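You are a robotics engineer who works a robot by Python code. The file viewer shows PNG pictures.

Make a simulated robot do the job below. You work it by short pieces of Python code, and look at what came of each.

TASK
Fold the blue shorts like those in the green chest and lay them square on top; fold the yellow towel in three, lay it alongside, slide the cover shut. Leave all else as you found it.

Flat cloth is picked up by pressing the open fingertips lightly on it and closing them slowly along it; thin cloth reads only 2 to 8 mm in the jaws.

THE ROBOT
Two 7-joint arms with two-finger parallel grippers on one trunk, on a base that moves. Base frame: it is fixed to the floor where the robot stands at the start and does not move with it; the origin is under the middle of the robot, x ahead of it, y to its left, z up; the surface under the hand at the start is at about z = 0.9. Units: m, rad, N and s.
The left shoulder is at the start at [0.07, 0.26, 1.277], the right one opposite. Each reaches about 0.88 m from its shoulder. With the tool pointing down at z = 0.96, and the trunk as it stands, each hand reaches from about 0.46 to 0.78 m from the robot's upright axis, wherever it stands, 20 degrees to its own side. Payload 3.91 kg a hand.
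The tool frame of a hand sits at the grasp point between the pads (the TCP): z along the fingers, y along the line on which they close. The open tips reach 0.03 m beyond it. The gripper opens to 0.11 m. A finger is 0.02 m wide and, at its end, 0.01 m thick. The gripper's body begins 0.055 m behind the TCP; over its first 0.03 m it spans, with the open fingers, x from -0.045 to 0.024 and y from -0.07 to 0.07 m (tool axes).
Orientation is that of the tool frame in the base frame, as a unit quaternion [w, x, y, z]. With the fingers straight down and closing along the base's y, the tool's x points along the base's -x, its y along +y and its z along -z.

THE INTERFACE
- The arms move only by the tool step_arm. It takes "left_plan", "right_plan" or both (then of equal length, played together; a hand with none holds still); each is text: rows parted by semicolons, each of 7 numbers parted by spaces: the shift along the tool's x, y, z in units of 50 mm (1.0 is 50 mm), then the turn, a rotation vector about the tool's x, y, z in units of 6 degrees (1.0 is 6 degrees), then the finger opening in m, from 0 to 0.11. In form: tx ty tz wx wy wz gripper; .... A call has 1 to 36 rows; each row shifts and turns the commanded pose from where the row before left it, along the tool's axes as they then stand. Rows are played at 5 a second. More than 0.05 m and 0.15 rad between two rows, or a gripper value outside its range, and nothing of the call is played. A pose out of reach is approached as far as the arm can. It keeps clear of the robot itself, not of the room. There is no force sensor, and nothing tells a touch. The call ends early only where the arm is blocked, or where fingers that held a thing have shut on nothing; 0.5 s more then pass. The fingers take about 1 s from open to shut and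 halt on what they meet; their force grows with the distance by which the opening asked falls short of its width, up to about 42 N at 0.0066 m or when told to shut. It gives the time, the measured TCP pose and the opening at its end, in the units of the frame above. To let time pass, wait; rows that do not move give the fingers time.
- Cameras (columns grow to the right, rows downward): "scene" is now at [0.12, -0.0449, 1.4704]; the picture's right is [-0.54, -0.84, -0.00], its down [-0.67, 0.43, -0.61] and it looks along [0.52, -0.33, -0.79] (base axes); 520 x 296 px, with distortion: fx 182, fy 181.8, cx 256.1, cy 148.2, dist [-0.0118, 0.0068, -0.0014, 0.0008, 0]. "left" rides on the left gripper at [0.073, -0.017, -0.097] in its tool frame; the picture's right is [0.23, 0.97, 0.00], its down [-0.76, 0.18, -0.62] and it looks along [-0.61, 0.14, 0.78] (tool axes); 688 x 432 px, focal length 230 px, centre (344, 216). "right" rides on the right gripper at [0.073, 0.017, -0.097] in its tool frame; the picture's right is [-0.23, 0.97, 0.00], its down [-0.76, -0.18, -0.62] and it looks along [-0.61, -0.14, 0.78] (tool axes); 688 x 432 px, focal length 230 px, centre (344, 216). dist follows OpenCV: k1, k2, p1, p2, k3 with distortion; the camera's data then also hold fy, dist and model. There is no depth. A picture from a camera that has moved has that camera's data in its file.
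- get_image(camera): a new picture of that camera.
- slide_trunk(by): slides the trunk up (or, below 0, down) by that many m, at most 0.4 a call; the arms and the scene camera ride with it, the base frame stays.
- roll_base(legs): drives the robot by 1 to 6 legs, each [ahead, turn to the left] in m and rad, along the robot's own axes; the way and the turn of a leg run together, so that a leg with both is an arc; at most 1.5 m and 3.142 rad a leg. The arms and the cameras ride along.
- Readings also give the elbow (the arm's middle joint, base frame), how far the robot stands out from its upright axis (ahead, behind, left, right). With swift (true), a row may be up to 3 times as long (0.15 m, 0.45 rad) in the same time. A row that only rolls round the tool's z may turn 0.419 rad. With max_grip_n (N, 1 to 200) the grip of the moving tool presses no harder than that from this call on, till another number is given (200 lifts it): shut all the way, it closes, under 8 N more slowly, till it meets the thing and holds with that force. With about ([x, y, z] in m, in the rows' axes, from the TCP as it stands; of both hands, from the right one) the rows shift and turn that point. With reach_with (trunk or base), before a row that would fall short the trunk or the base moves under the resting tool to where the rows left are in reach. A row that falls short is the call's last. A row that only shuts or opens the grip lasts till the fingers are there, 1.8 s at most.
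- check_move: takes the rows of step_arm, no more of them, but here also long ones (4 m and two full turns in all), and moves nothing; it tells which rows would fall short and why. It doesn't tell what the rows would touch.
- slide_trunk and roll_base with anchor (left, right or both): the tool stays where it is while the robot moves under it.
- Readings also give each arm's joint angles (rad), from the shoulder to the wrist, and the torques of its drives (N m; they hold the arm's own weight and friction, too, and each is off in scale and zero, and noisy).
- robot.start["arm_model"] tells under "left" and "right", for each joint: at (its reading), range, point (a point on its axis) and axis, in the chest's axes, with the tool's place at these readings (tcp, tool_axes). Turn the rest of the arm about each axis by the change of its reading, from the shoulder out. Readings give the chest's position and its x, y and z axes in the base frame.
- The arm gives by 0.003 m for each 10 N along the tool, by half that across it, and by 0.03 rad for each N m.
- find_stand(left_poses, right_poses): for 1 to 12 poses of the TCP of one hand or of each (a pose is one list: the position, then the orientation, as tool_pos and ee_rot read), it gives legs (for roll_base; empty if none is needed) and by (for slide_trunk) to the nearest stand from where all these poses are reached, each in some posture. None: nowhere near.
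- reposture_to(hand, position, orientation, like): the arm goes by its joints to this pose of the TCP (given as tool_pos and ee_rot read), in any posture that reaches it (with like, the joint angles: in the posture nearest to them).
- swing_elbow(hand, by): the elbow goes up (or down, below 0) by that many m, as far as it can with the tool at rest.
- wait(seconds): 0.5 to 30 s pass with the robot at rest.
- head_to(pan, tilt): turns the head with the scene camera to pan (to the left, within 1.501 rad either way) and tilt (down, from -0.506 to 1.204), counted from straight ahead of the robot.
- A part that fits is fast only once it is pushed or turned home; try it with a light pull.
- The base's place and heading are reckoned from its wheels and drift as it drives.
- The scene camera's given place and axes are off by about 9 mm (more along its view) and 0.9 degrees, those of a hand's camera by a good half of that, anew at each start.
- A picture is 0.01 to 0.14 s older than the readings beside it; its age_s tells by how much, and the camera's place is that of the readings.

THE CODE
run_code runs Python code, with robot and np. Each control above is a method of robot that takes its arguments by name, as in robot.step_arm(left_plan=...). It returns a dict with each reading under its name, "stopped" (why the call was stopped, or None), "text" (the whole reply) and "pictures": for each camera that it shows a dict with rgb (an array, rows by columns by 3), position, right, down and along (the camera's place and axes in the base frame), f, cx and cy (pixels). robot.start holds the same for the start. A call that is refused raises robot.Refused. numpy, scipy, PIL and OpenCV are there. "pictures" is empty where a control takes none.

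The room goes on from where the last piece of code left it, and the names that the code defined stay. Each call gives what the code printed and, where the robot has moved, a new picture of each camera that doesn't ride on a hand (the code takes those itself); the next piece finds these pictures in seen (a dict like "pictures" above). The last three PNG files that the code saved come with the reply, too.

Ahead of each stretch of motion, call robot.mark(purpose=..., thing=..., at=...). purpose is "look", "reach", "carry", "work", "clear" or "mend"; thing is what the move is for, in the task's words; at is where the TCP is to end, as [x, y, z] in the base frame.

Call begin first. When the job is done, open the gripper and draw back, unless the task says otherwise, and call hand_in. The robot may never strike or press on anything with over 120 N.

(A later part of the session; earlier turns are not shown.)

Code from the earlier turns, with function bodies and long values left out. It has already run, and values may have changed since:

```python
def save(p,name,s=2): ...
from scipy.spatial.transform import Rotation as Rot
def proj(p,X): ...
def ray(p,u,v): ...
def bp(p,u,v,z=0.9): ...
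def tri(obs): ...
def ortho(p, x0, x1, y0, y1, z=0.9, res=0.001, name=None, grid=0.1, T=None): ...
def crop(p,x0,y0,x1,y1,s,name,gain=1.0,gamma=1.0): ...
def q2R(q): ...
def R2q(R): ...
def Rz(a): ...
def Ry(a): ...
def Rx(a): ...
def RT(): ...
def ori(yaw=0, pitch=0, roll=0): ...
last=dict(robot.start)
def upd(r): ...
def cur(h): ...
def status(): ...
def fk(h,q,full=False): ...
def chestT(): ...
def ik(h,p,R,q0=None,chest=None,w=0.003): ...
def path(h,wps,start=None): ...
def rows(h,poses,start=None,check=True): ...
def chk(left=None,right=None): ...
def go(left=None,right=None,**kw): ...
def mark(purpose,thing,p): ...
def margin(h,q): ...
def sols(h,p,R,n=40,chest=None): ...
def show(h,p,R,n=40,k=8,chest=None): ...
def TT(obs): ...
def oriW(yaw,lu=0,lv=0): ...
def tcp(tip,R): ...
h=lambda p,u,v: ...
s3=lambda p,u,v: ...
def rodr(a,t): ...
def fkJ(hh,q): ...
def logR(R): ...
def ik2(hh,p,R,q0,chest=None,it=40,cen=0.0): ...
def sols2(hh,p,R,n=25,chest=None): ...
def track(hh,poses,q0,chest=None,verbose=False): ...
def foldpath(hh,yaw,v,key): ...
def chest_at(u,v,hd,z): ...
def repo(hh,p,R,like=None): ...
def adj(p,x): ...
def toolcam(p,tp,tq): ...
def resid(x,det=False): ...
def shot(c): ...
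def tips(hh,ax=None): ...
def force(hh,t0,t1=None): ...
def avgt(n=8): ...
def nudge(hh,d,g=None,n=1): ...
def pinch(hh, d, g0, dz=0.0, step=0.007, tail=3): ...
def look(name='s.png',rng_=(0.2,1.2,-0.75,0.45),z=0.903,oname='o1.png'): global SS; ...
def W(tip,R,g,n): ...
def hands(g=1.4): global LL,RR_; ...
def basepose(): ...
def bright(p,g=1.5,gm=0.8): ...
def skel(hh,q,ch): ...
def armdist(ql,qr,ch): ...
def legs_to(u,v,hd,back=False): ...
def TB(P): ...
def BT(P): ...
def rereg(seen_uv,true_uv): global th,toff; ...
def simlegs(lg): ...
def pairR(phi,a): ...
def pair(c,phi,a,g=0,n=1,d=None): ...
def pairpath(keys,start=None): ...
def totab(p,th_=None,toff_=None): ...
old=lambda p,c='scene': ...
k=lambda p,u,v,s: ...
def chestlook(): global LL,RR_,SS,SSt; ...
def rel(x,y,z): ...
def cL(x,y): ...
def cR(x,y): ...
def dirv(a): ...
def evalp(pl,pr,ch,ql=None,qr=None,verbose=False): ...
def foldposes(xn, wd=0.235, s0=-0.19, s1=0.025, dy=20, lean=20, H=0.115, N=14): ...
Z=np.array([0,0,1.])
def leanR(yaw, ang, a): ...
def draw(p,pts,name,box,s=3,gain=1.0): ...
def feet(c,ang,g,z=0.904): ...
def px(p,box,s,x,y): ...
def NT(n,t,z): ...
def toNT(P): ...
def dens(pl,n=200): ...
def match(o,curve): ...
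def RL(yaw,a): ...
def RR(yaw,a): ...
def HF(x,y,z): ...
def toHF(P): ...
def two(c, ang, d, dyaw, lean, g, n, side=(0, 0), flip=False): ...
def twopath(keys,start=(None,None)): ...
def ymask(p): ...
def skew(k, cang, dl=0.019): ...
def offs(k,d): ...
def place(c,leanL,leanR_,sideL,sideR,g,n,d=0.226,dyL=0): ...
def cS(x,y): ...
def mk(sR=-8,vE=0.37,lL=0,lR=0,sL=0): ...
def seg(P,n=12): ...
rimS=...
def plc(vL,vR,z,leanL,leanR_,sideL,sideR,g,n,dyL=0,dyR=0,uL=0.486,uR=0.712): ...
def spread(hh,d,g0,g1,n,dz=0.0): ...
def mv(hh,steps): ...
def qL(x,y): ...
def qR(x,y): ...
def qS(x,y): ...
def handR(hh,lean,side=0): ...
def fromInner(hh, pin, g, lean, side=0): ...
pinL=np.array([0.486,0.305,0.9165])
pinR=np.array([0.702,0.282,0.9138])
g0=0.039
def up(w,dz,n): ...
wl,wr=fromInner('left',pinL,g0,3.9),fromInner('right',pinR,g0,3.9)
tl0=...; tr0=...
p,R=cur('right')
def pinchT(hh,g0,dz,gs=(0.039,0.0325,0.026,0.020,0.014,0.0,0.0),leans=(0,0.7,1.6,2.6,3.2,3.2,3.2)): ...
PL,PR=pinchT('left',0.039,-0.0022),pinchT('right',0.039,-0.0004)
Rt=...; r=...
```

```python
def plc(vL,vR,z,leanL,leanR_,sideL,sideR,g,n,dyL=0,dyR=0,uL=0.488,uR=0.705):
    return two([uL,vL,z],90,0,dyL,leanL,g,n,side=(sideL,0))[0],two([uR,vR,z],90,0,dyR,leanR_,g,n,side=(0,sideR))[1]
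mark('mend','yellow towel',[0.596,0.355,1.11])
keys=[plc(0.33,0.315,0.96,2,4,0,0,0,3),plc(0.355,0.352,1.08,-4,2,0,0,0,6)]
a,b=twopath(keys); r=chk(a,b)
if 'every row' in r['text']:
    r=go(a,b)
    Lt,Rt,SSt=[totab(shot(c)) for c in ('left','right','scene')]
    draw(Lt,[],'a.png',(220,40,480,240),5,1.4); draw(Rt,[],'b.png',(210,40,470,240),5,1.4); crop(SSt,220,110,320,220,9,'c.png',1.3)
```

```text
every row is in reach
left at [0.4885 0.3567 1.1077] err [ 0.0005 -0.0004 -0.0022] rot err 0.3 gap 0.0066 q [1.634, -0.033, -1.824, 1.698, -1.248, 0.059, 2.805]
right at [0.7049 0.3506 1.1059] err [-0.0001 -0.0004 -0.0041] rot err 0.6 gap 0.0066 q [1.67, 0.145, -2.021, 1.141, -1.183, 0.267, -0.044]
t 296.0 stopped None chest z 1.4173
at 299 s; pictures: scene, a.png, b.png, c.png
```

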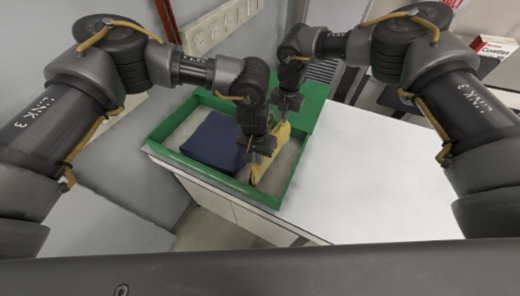

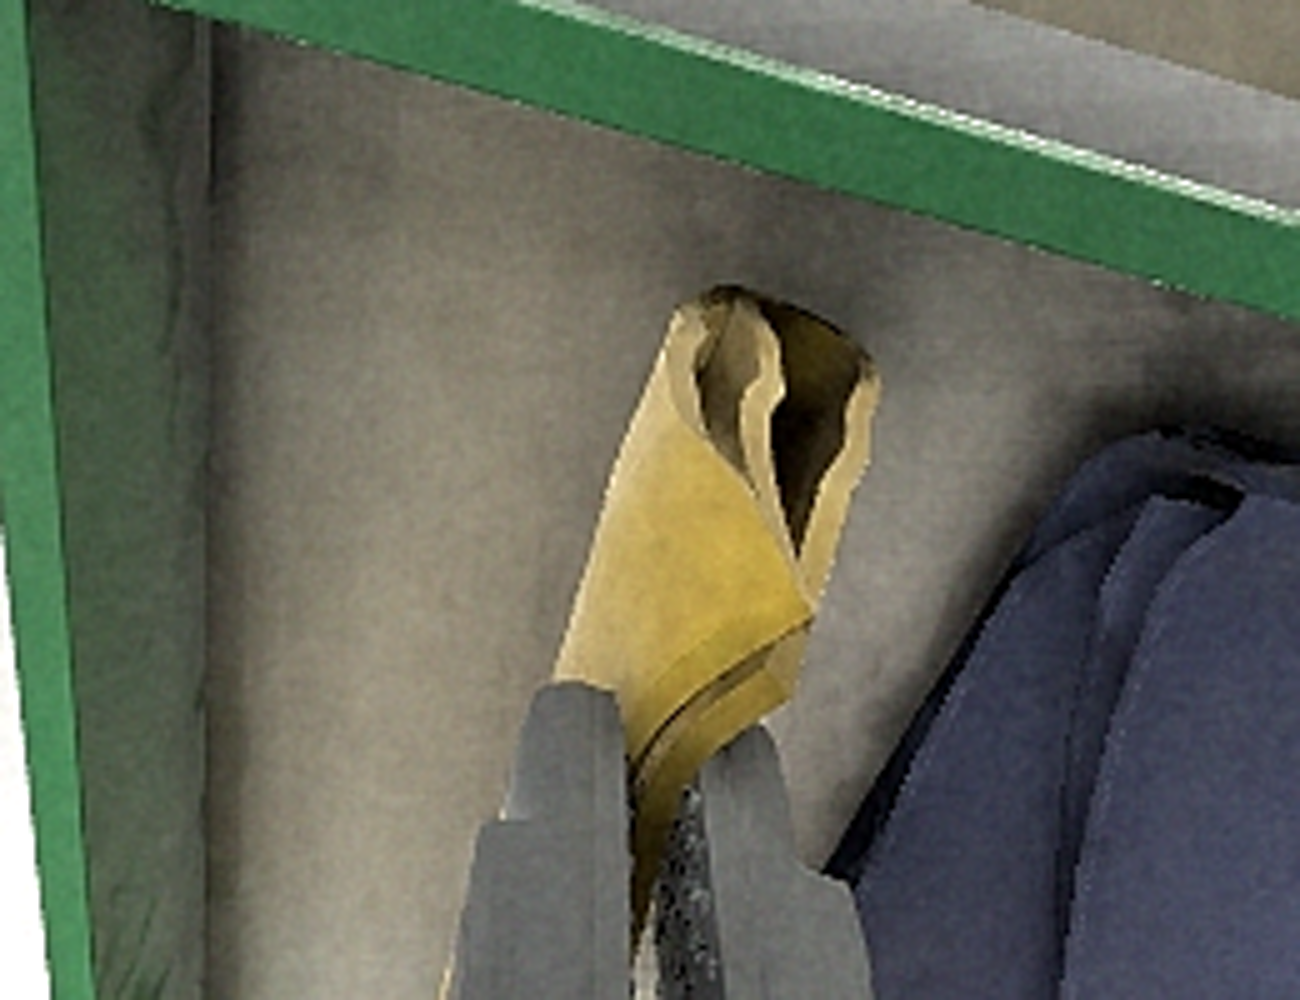

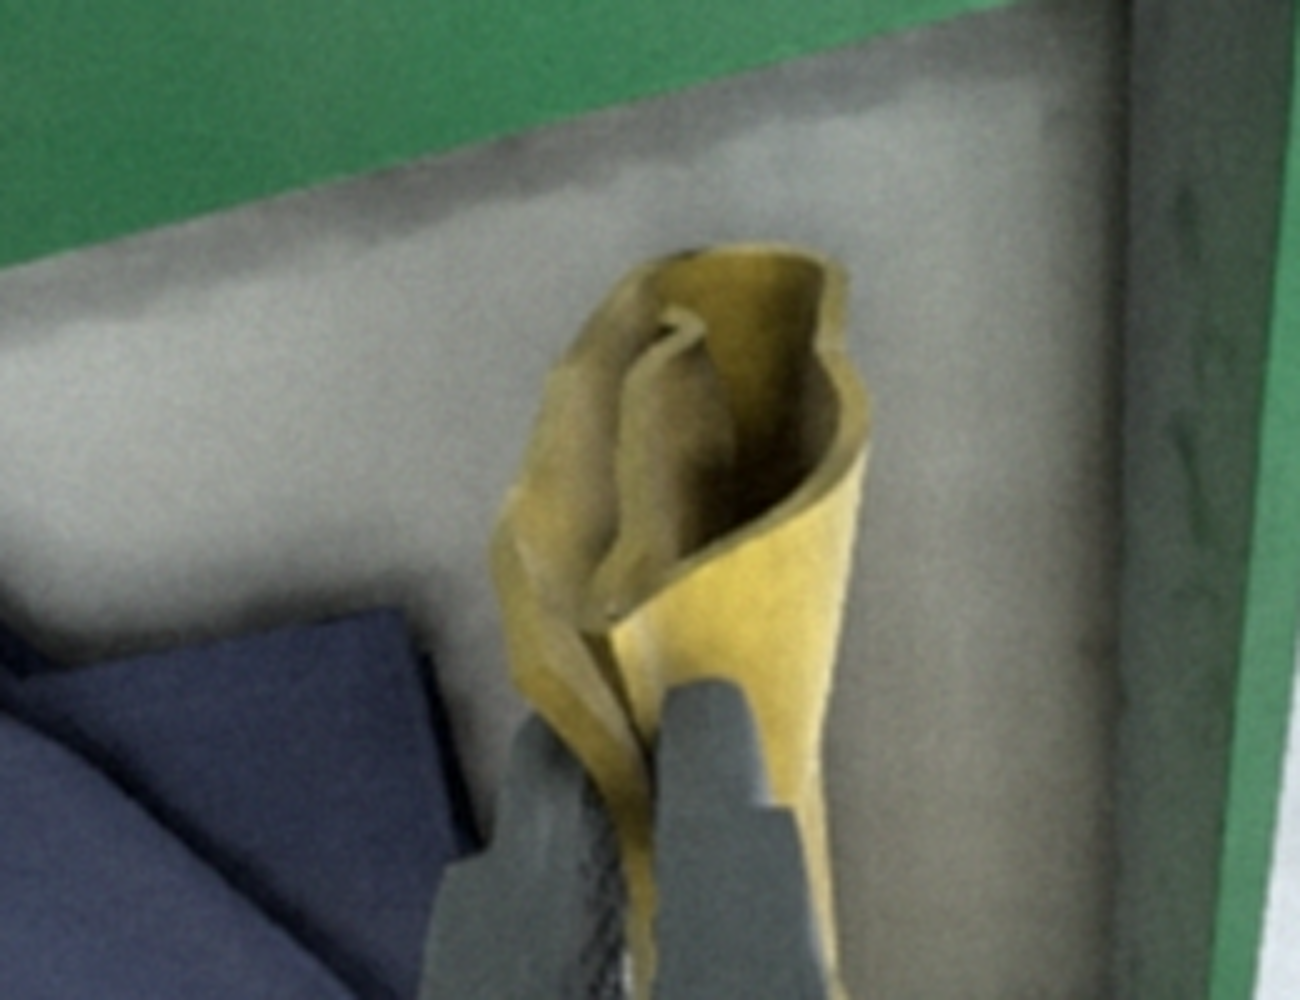

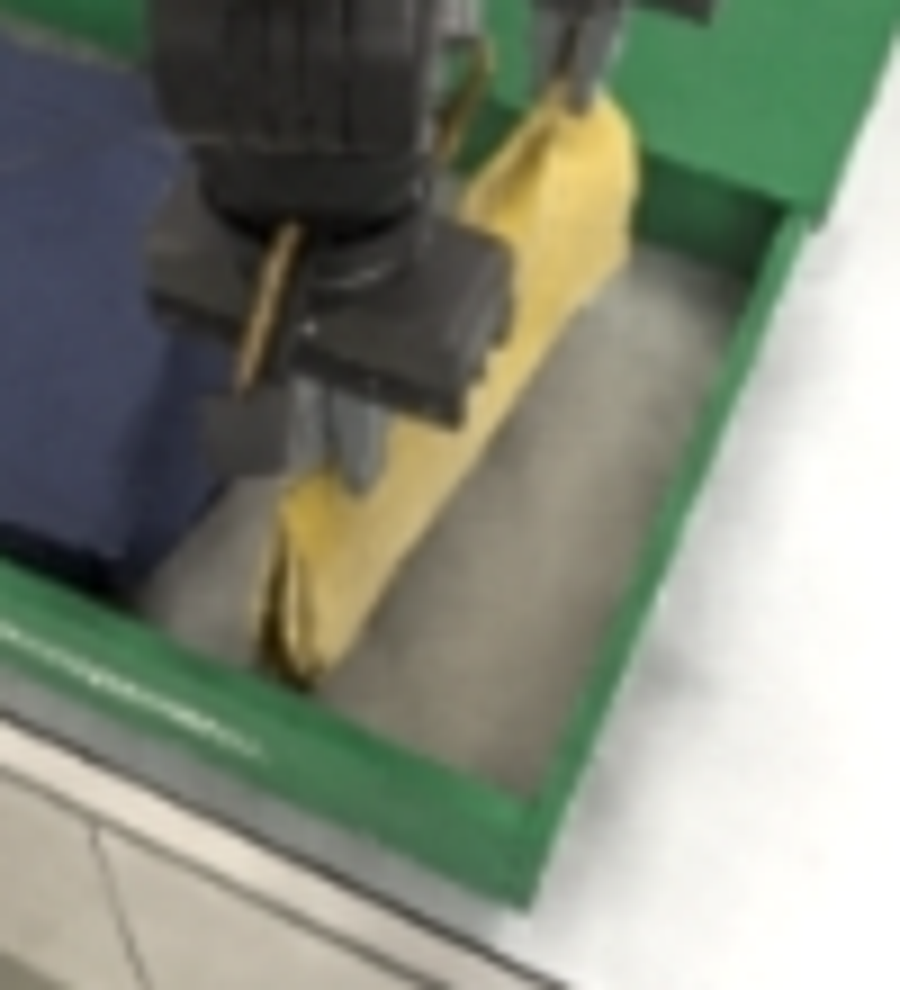

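```python
Lt,Rt,SSt=[totab(shot(c)) for c in ('left','right','scene')]
def qL(x,y): return px(Lt,(220,40),5,x,y)
def qR(x,y): return px(Rt,(210,40),5,x,y)
def qS(x,y): return px(SSt,(220,110),9,x,y)
def onU(o,u):
    d=ray(*o); return o[0]['position']+d*(u-o[0]['position'][0])/d[0]
print('near loop bottom',tri([qL(760,295),qS(300,682)]))
for u in (0.458,0.466): print(u,'near',[onU(qL(*q),u).round(3) for q in [(680,312),(770,295),(878,378),(745,305)]])
for z in (0.93,0.96): print(z,'near',[bp(*qL(*q),z).round(3) for q in [(680,312),(770,295),(878,378),(745,305)]]); print(z,'far',[bp(*qR(*q),z).round(3) for q in [(630,275),(745,243),(845,270),(690,315)]])
draw(Lt,[],'a.png',(220,40,480,240),4,1.4); draw(Rt,[],'b.png',(210,40,470,240),4,1.4)
```

```text
near loop bottom (array([0.45627797, 0.36057322, 0.95064694]), [array([-2.1,  0.6]), array([-0.5,  0. ])])
0.458 near [array([0.458, 0.348, 0.97 ]), array([0.458, 0.366, 0.932]), array([0.458, 0.384, 0.98 ]), array([0.458, 0.36 , 0.949])]
0.466 near [array([0.466, 0.349, 0.929]), array([0.466, 0.37 , 0.883]), array([0.466, 0.391, 0.94 ]), array([0.466, 0.364, 0.903])]
0.93 near [array([0.466, 0.349, 0.93 ]), array([0.458, 0.366, 0.93 ]), array([0.468, 0.393, 0.93 ]), array([0.461, 0.362, 0.93 ])]
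0.93 far [array([0.736, 0.354, 0.93 ]), array([0.736, 0.33 , 0.93 ]), array([0.727, 0.31 , 0.93 ]), array([0.725, 0.343, 0.93 ])]
0.96 near [array([0.46 , 0.348, 0.96 ]), array([0.453, 0.363, 0.96 ]), array([0.462, 0.387, 0.96 ]), array([0.456, 0.359, 0.96 ])]
0.96 far [array([0.741, 0.351, 0.96 ]), array([0.741, 0.33 , 0.96 ]), array([0.733, 0.312, 0.96 ]), array([0.732, 0.342, 0.96 ])]
at 299 s; pictures: a.png, b.png
```

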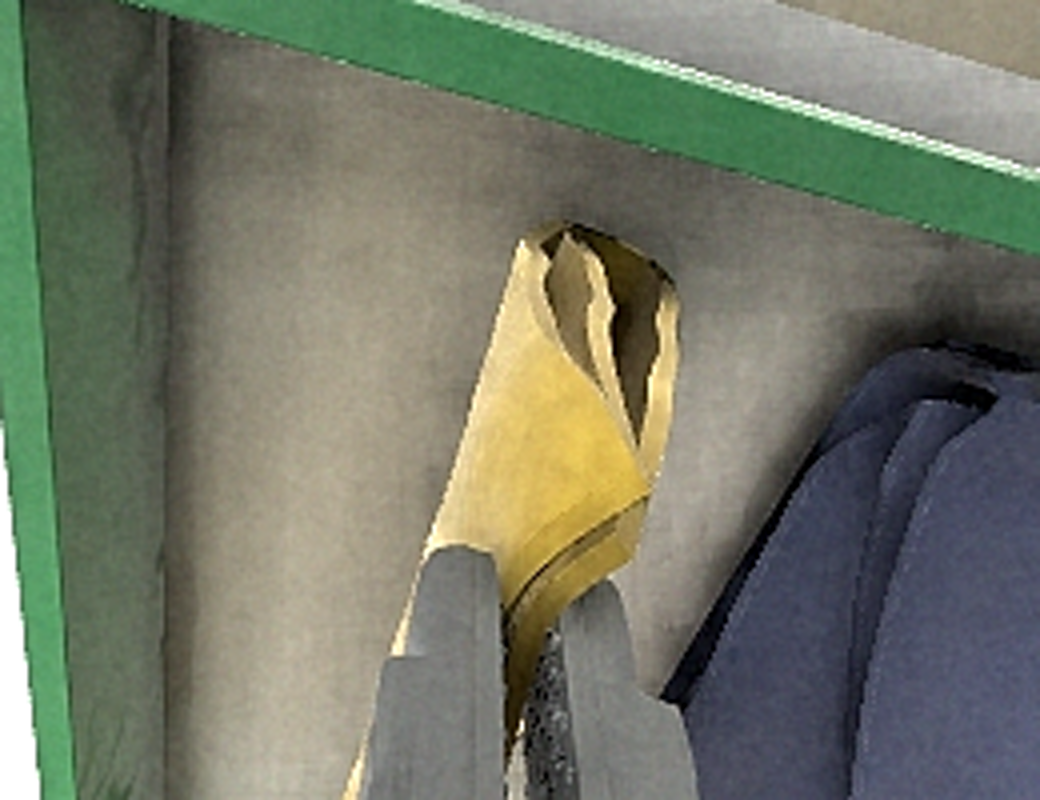

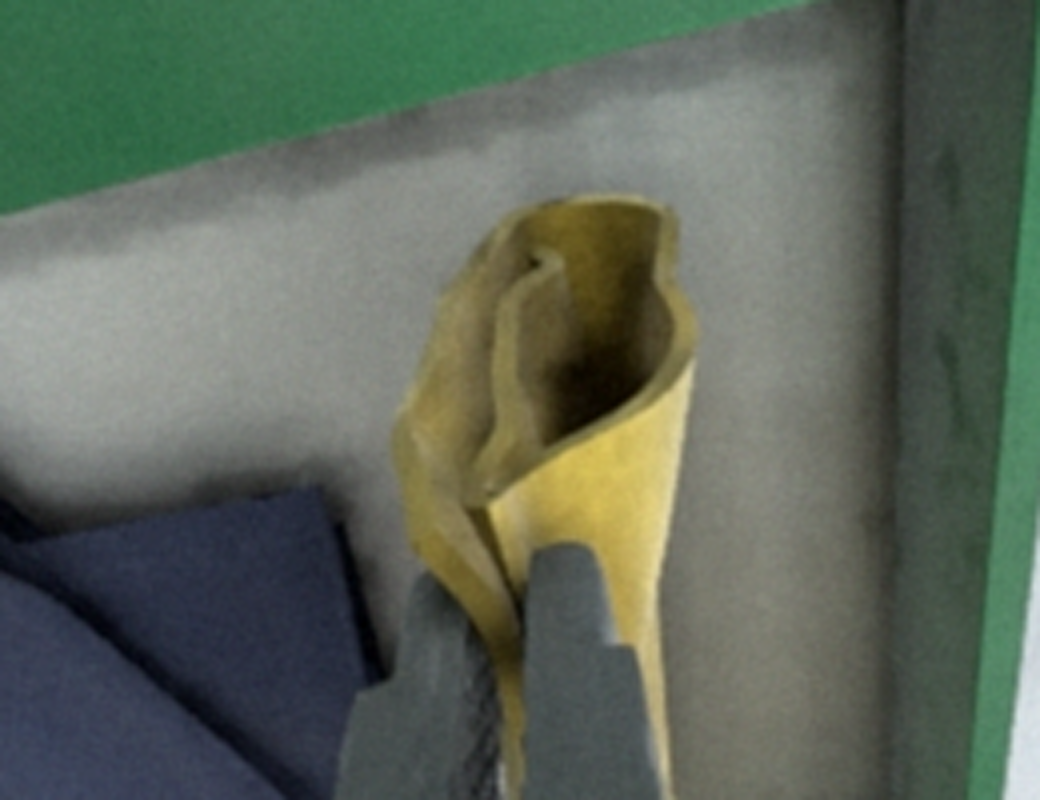

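```python
keys=[plc(0.382,0.405,1.068,-5,2,0,-2,0,4),plc(0.384,0.408,1.05,-6,2,0,-3,0,2),plc(0.41,0.424,1.024,-6,3,0,-5,0,3),plc(0.385,0.395,1.008,-3,5,0,-4,0,2),plc(0.345,0.35,0.988,0,6,0,-2,0,2),plc(0.312,0.312,0.957,1,6,0,0,0,3),plc(0.295,0.295,0.934,1,6,0,0,0,3)]
a,b=twopath(keys); print(evalp(a,b,chest_at(*basepose(),1.416))); r=chk(a,b)
if 'every row' in r['text']:
    mark('mend','yellow towel',[0.596,0.295,0.964])
    r=go(a,b)
    Lt,Rt,SSt=[totab(shot(c)) for c in ('left','right','scene')]
    draw(Lt,[],'a.png',(240,80,600,300),4,1.8); draw(Rt,[],'b.png',(100,60,460,280),4,1.4); crop(SSt,220,120,320,220,9,'c.png',1.3)
```

```text
({'eL': 0.0, 'eR': 0.0, 'mL': 0.141, 'mR': 0.303, 'd': 0.17}, array([ 1.32819222, -0.26053518, -1.9653952 ,  1.35560109, -1.21545846, -0.167138  ,  2.71033356]), array([ 1.41417956,  0.29861896, -2.03114055,  1.18819304, -0.94181924,  0.05531997, -0.13415862]))
every row is in reach
left at [0.4884 0.2943 0.964 ] err [ 0.0004 -0.0002  0.    ] rot err 0.4 gap 0.0066 q [1.328, -0.262, -1.962, 1.354, -1.213, -0.171, 2.709]
right at [0.7062 0.2918 0.9634] err [ 0.0012 -0.0001 -0.0004] rot err 0.3 gap 0.0066 q [1.436, 0.29, -2.087, 1.19, -0.908, 0.089, -0.11]
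t 303.5 stopped None chest z 1.4154
at 303 s; pictures: scene, a.png, b.png, c.png
```

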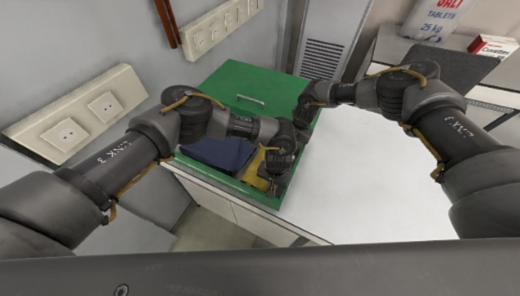

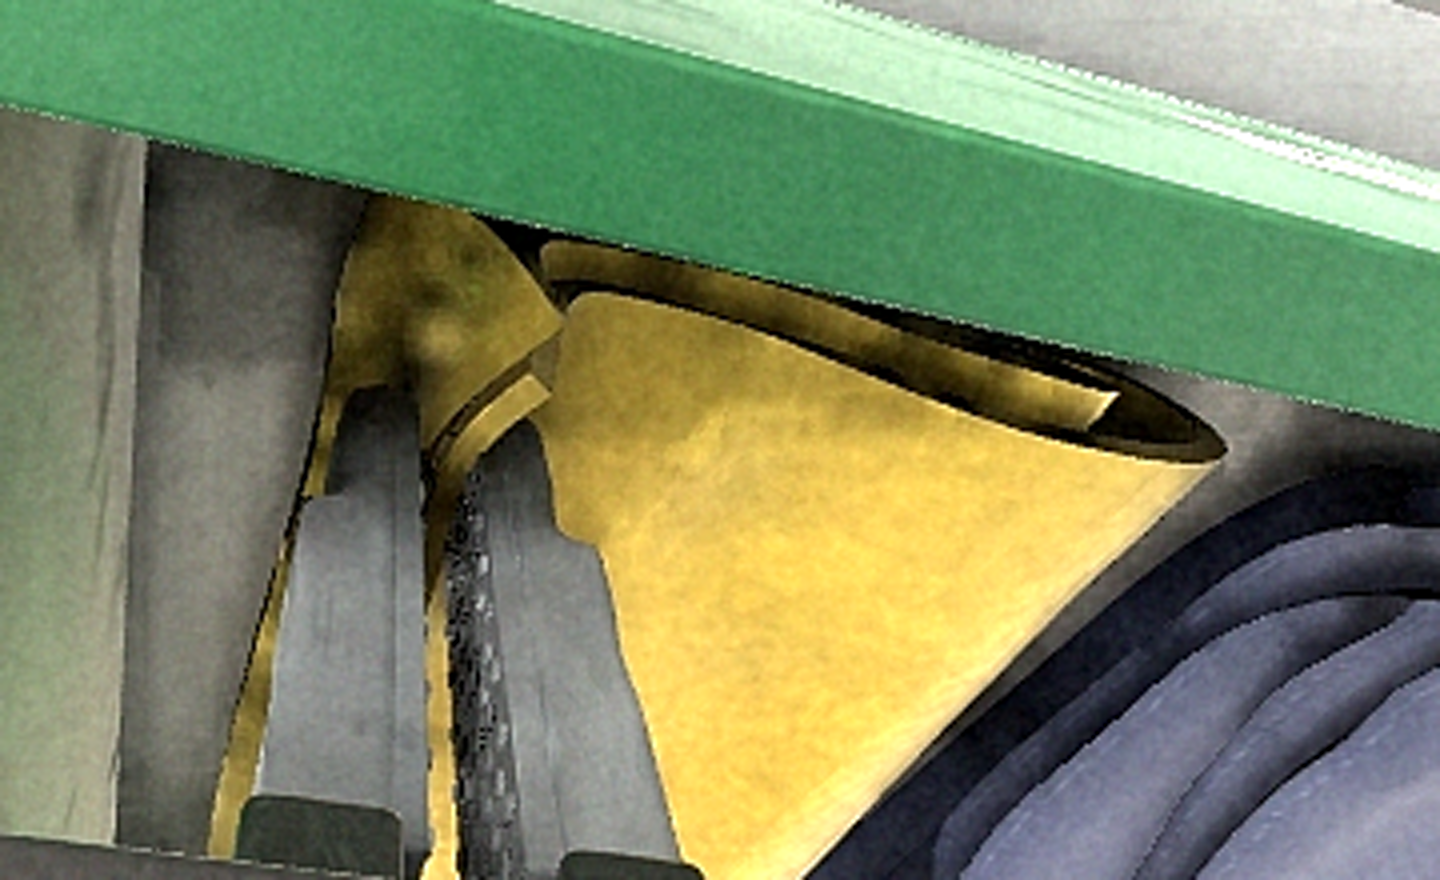

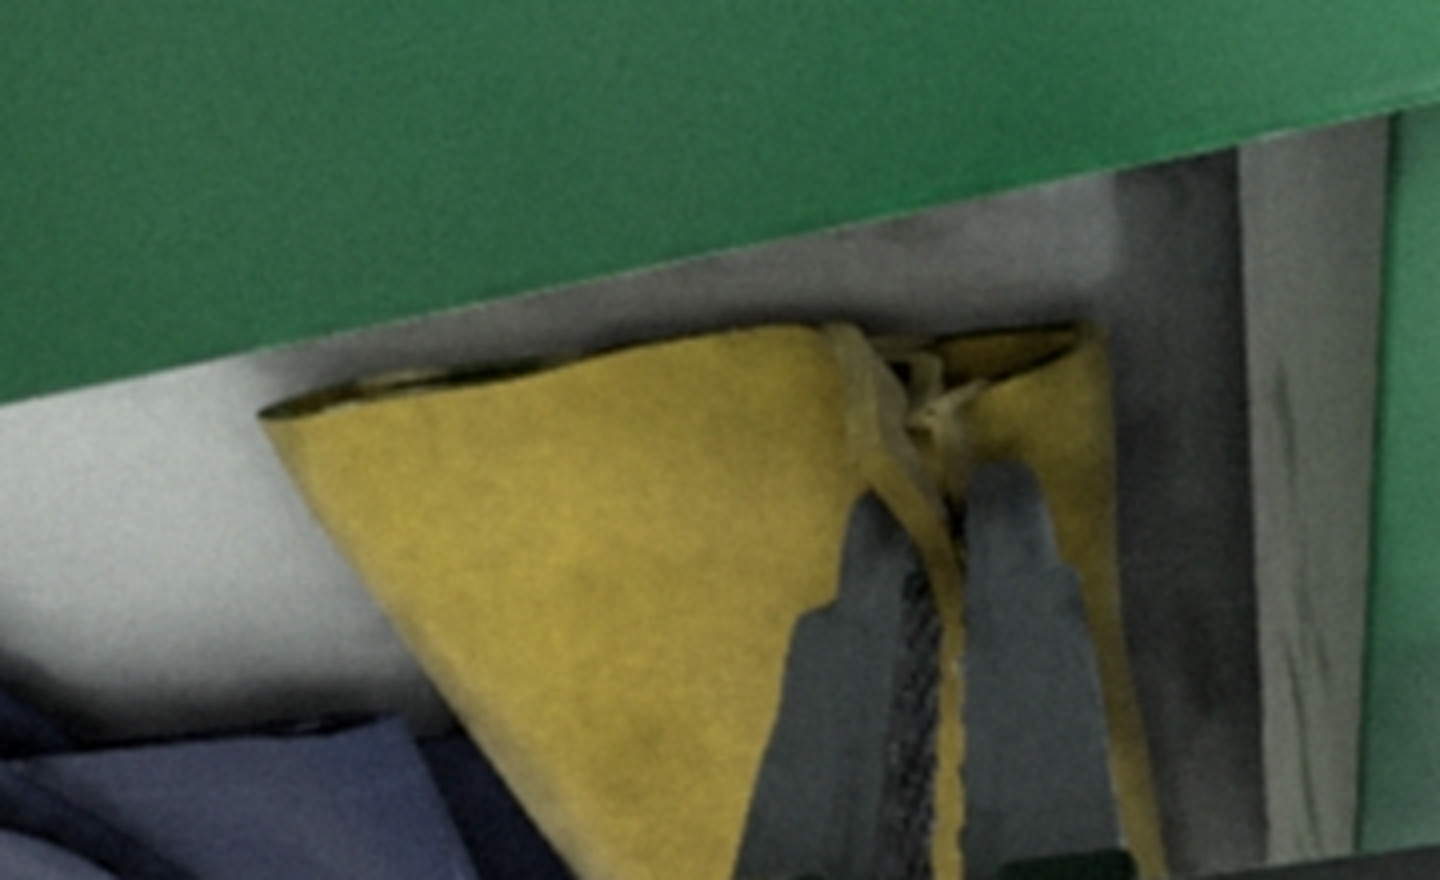

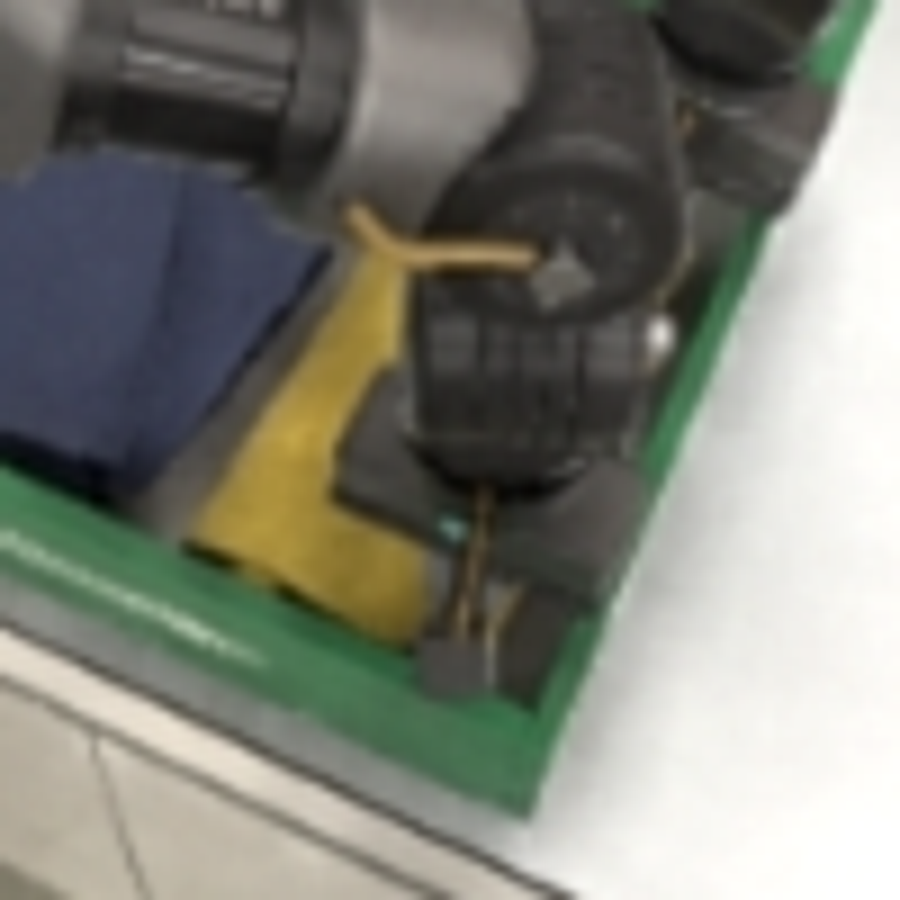

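```python
def qL(x,y): return px(Lt,(240,80),4,x,y)
def qR(x,y): return px(Rt,(100,60),4,x,y)
print('near f2',bp(*qL(1227,452),0.92).round(3),'inner tip',bp(*qL(1118,394),0.916).round(3),'f1',bp(*qL(345,270),0.918).round(3),'far f2',bp(*qR(258,413),0.92).round(3),'f1',bp(*qR(1105,335),0.918).round(3))
mark('clear','yellow towel',[0.596,0.33,1.06])
keys=[plc(0.294,0.294,0.933,1,6,0,0,0.028,4),plc(0.288,0.288,0.958,0,5,0,0,0.03,3),plc(0.31,0.31,1.0,-2,3,0,0,0.032,2),plc(0.335,0.335,1.03,-3,2,0,0,0.034,2)]
a,b=twopath(keys); r=chk(a,b)
if 'every row' in r['text']:
    r=go(a,b)
    Lt,Rt,SSt=[totab(shot(c)) for c in ('left','right','scene')]
    draw(Lt,[],'a.png',(200,30,560,290),4,1.6); draw(Rt,[],'b.png',(150,30,510,290),4,1.3); crop(SSt,220,120,320,220,9,'c.png',1.3)
```

```text
near f2 [0.465 0.427 0.92 ] inner tip [0.461 0.405 0.916] f1 [0.467 0.276 0.918] far f2 [0.742 0.41  0.92 ] f1 [0.728 0.269 0.918]
every row is in reach
left at [0.4886 0.3357 1.0599] err [ 0.0006 -0.0009 -0.0001] rot err 0.5 gap 0.0345 q [1.531, -0.103, -1.862, 1.614, -1.243, -0.031, 2.787]
right at [0.7047 0.3337 1.0603] err [-0.0003 -0.0003  0.0003] rot err 0.3 gap 0.0336 q [1.597, 0.19, -2.04, 1.178, -1.105, 0.197, -0.04]
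t 307.1 stopped None chest z 1.4179
at 307 s; pictures: scene, a.png, b.png, c.png
```

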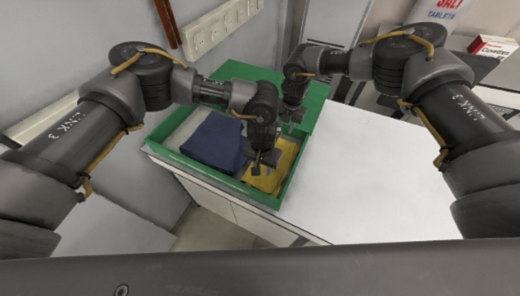

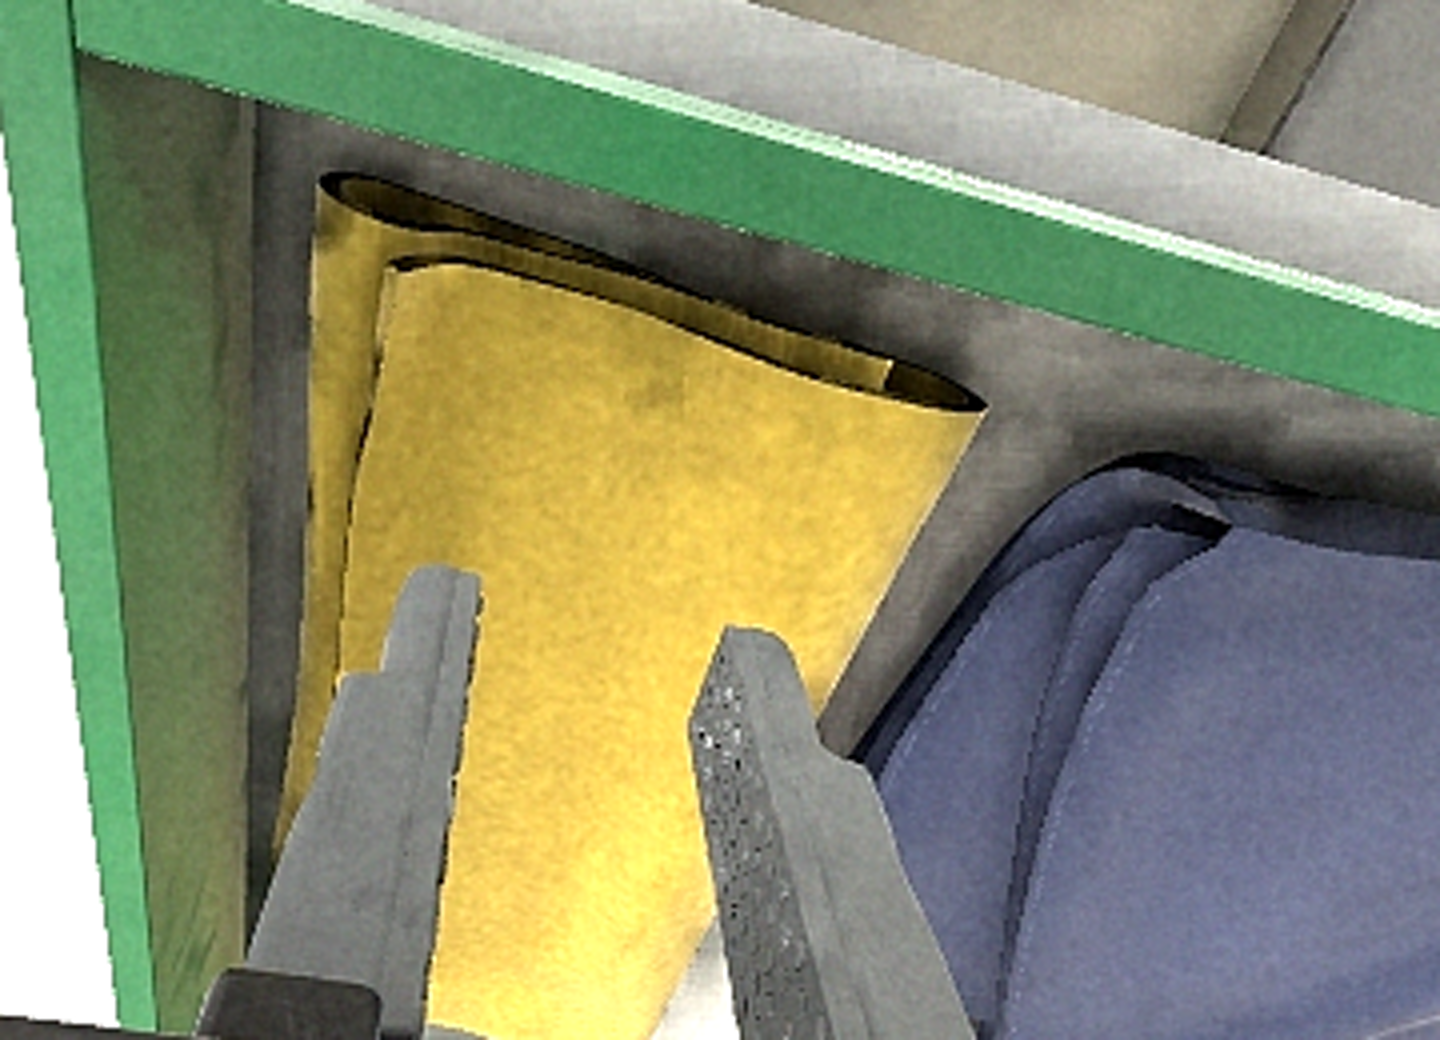

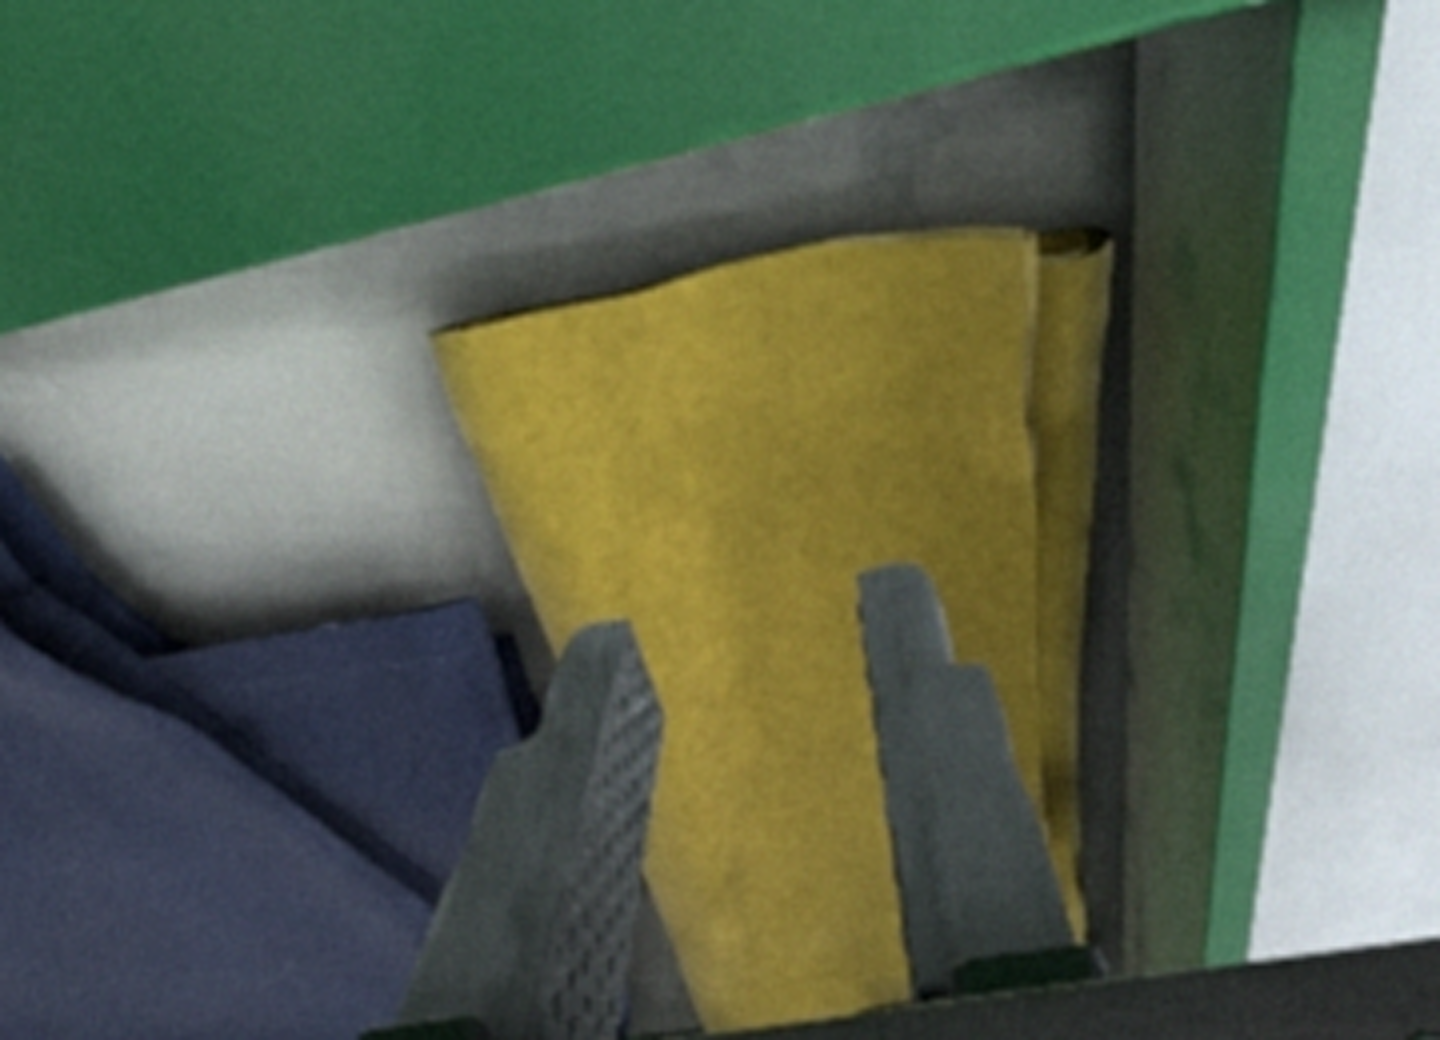

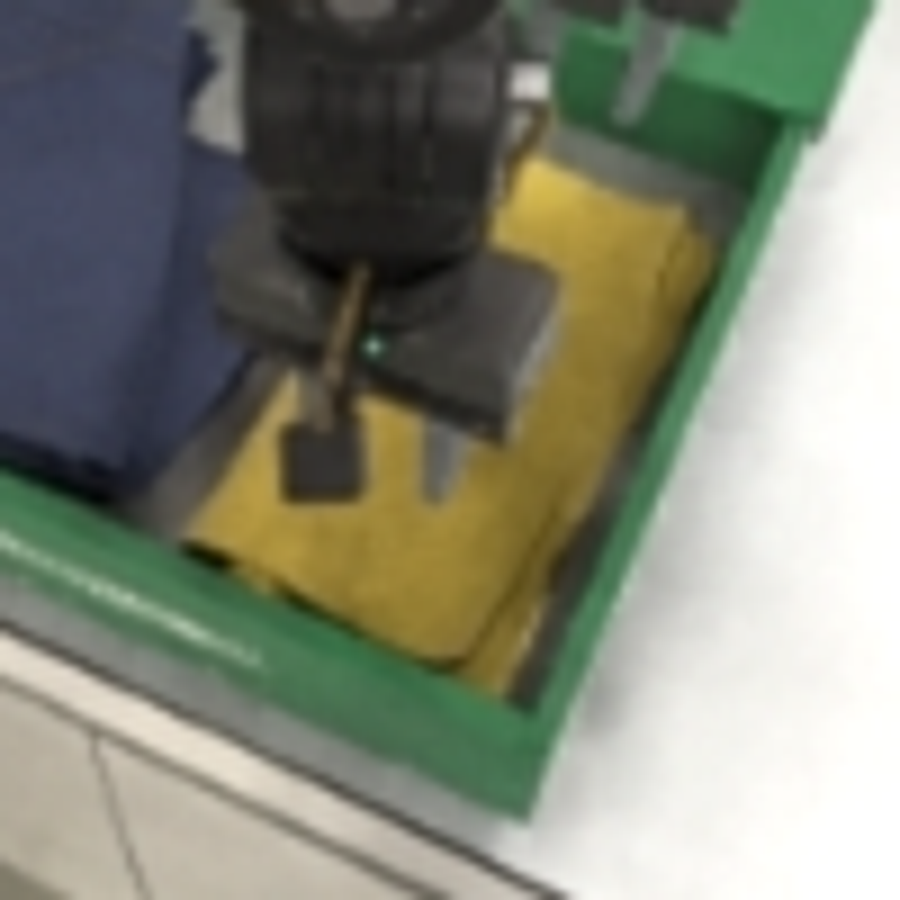

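```python
def qL(x,y): return px(Lt,(200,30),4,x,y)
def qR(x,y): return px(Rt,(150,30),4,x,y)
print('near: f1',bp(*qL(318,185),0.92).round(3),'top edge',bp(*qL(390,268),0.928).round(3),'inner tip',bp(*qL(892,360),0.916).round(3),'f2',bp(*qL(987,408),0.92).round(3))
print('far: f1',bp(*qR(1112,240),0.92).round(3),'top edge',bp(*qR(1036,232),0.928).round(3),'f2',bp(*qR(431,334),0.92).round(3))
u_,v_,hd2=basepose(); O2=np.array([u_,v_,0])
for turn,zc,ln in [(0,1.417,45),(0,1.417,55),(0,1.33,40),(0,1.33,45),(-8,1.417,35),(-12,1.417,30),(-8,1.36,32)]:
    c_=chest_at(u_,v_,hd2+turn,zc); R=oriW(270,ln); tip=np.array([0.813,0.555,1.026])+0.012*R[:,2]
    a2=path('left',[W([0.62,0.47,1.12],oriW(300,20),0,8),W(tip,R,0,10)]); b2=path('right',[W(O2+0.47*dirv(hd2+turn-35)+1.15*Z,oriW(hd2+turn+120),0,18)])
    o,ql,qr=evalp(a2,b2,c_)
    a3=path('left',[W(tip-[0.345,0,0],R,0,14)],start=a2[-1]); o3,ql3,_=evalp(a3,[b2[-1]]*len(a3),c_,ql,qr); print(turn,zc,ln,o['eL'],ql.round(2),'pull',o3['eL'],o3['mL'],ql3.round(2))
```

```text
near: f1 [0.453 0.261 0.92 ] top edge [0.464 0.28  0.928] inner tip [0.458 0.396 0.916] f2 [0.462 0.421 0.92 ]
far: f1 [0.727 0.255 0.92 ] top edge [0.733 0.273 0.928] f2 [0.741 0.412 0.92 ]
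0 1.417 45 0.002 [ 1.26 -0.26 -2.53  0.15 -0.2   0.33  0.74] pull 0.132 0.04 [ 1.06  0.26 -0.35  0.07 -1.43 -0.24 -1.32]
0 1.417 55 0.0 [ 1.27 -0.08 -2.05  0.5  -0.15 -0.04  0.31] pull 0.0 0.417 [ 1.05  0.83 -1.94  2.1   0.31 -0.85 -0.36]
0 1.33 40 0.0 [ 1.5  -0.18 -2.15  0.42 -0.54  0.24  0.47] pull 0.0 0.272 [ 1.56  0.71 -1.89  2.24 -0.82 -0.76  0.76]
0 1.33 45 0.0 [ 1.51 -0.07 -2.07  0.64 -0.47  0.05  0.46] pull 0.0 0.248 [ 1.49  0.77 -1.88  2.26 -0.66 -0.86  0.59]
-8 1.417 35 0.0 [ 1.39 -0.02 -2.11  0.46 -0.55  0.17  0.42] pull 0.0 0.334 [ 1.31  0.87 -1.88  2.18 -0.67 -0.85  0.56]
-12 1.417 30 0.0 [ 1.43  0.07 -2.11  0.53 -0.63  0.19  0.45] pull 0.0 0.305 [ 1.37  0.91 -1.91  2.21 -0.81 -0.79  0.73]
-8 1.36 32 0.0 [ 1.52 -0.   -2.13  0.56 -0.66  0.22  0.48] pull 0.0 0.243 [ 1.56  0.82 -1.95  2.27 -0.92 -0.72  0.89]
at 307 s; pictures: none, as the robot has not moved
```

```python
mark('clear','yellow towel',[0.56,0.08,1.18])
PL=path('left',[W([0.49,0.42,1.10],oriW(335),0.034,4),W([0.50,0.57,1.13],oriW(296,8),0.034,6)])
PR=path('right',[W([0.67,0.27,1.11],oriW(168),0.04,4),W([0.56,0.08,1.15],oriW(150),0.05,6)])
r=chk(PL,PR)
if 'every row' in r['text']:
    r=go(PL,PR)
    mark('reach','cover',[0.80,0.555,1.04])
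    r=upd(robot.roll_base(legs=[[0,-0.23]])); print(r['stopped'],basepose())
    Lt,Rt,SSt=[totab(shot(c)) for c in ('left','right','scene')]
    bar=np.array([[0.813,0.485,0.993],[0.813,0.485,1.026],[0.812,0.624,1.026],[0.812,0.624,0.993]])
    draw(Lt,rimS+[seg(bar)],'a.png',(0,0,688,432),2); draw(Rt,rimS+[seg(bar)],'b.png',(0,0,688,432),2,1.3); draw(SSt,rimS+[seg(bar)],'c.png',(80,30,380,240),4)
```

```text
every row is in reach
left at [0.4957 0.5717 1.1584] err [-0.0001  0.0017 -0.0013] rot err 0.4 gap 0.0345 q [1.873, 0.386, -2.058, 1.789, -1.059, 0.093, 1.344]
right at [0.5591 0.0801 1.1795] err [-0.0009  0.0001 -0.0005] rot err 0.1 gap 0.0498 q [1.99, 0.836, -2.033, 2.457, -1.269, 0.065, 1.018]
t 309.6 stopped None chest z 1.4153
None (np.float64(0.0922), np.float64(0.1701), np.float64(16.04))
at 311 s; pictures: scene, a.png, b.png, c.png
```

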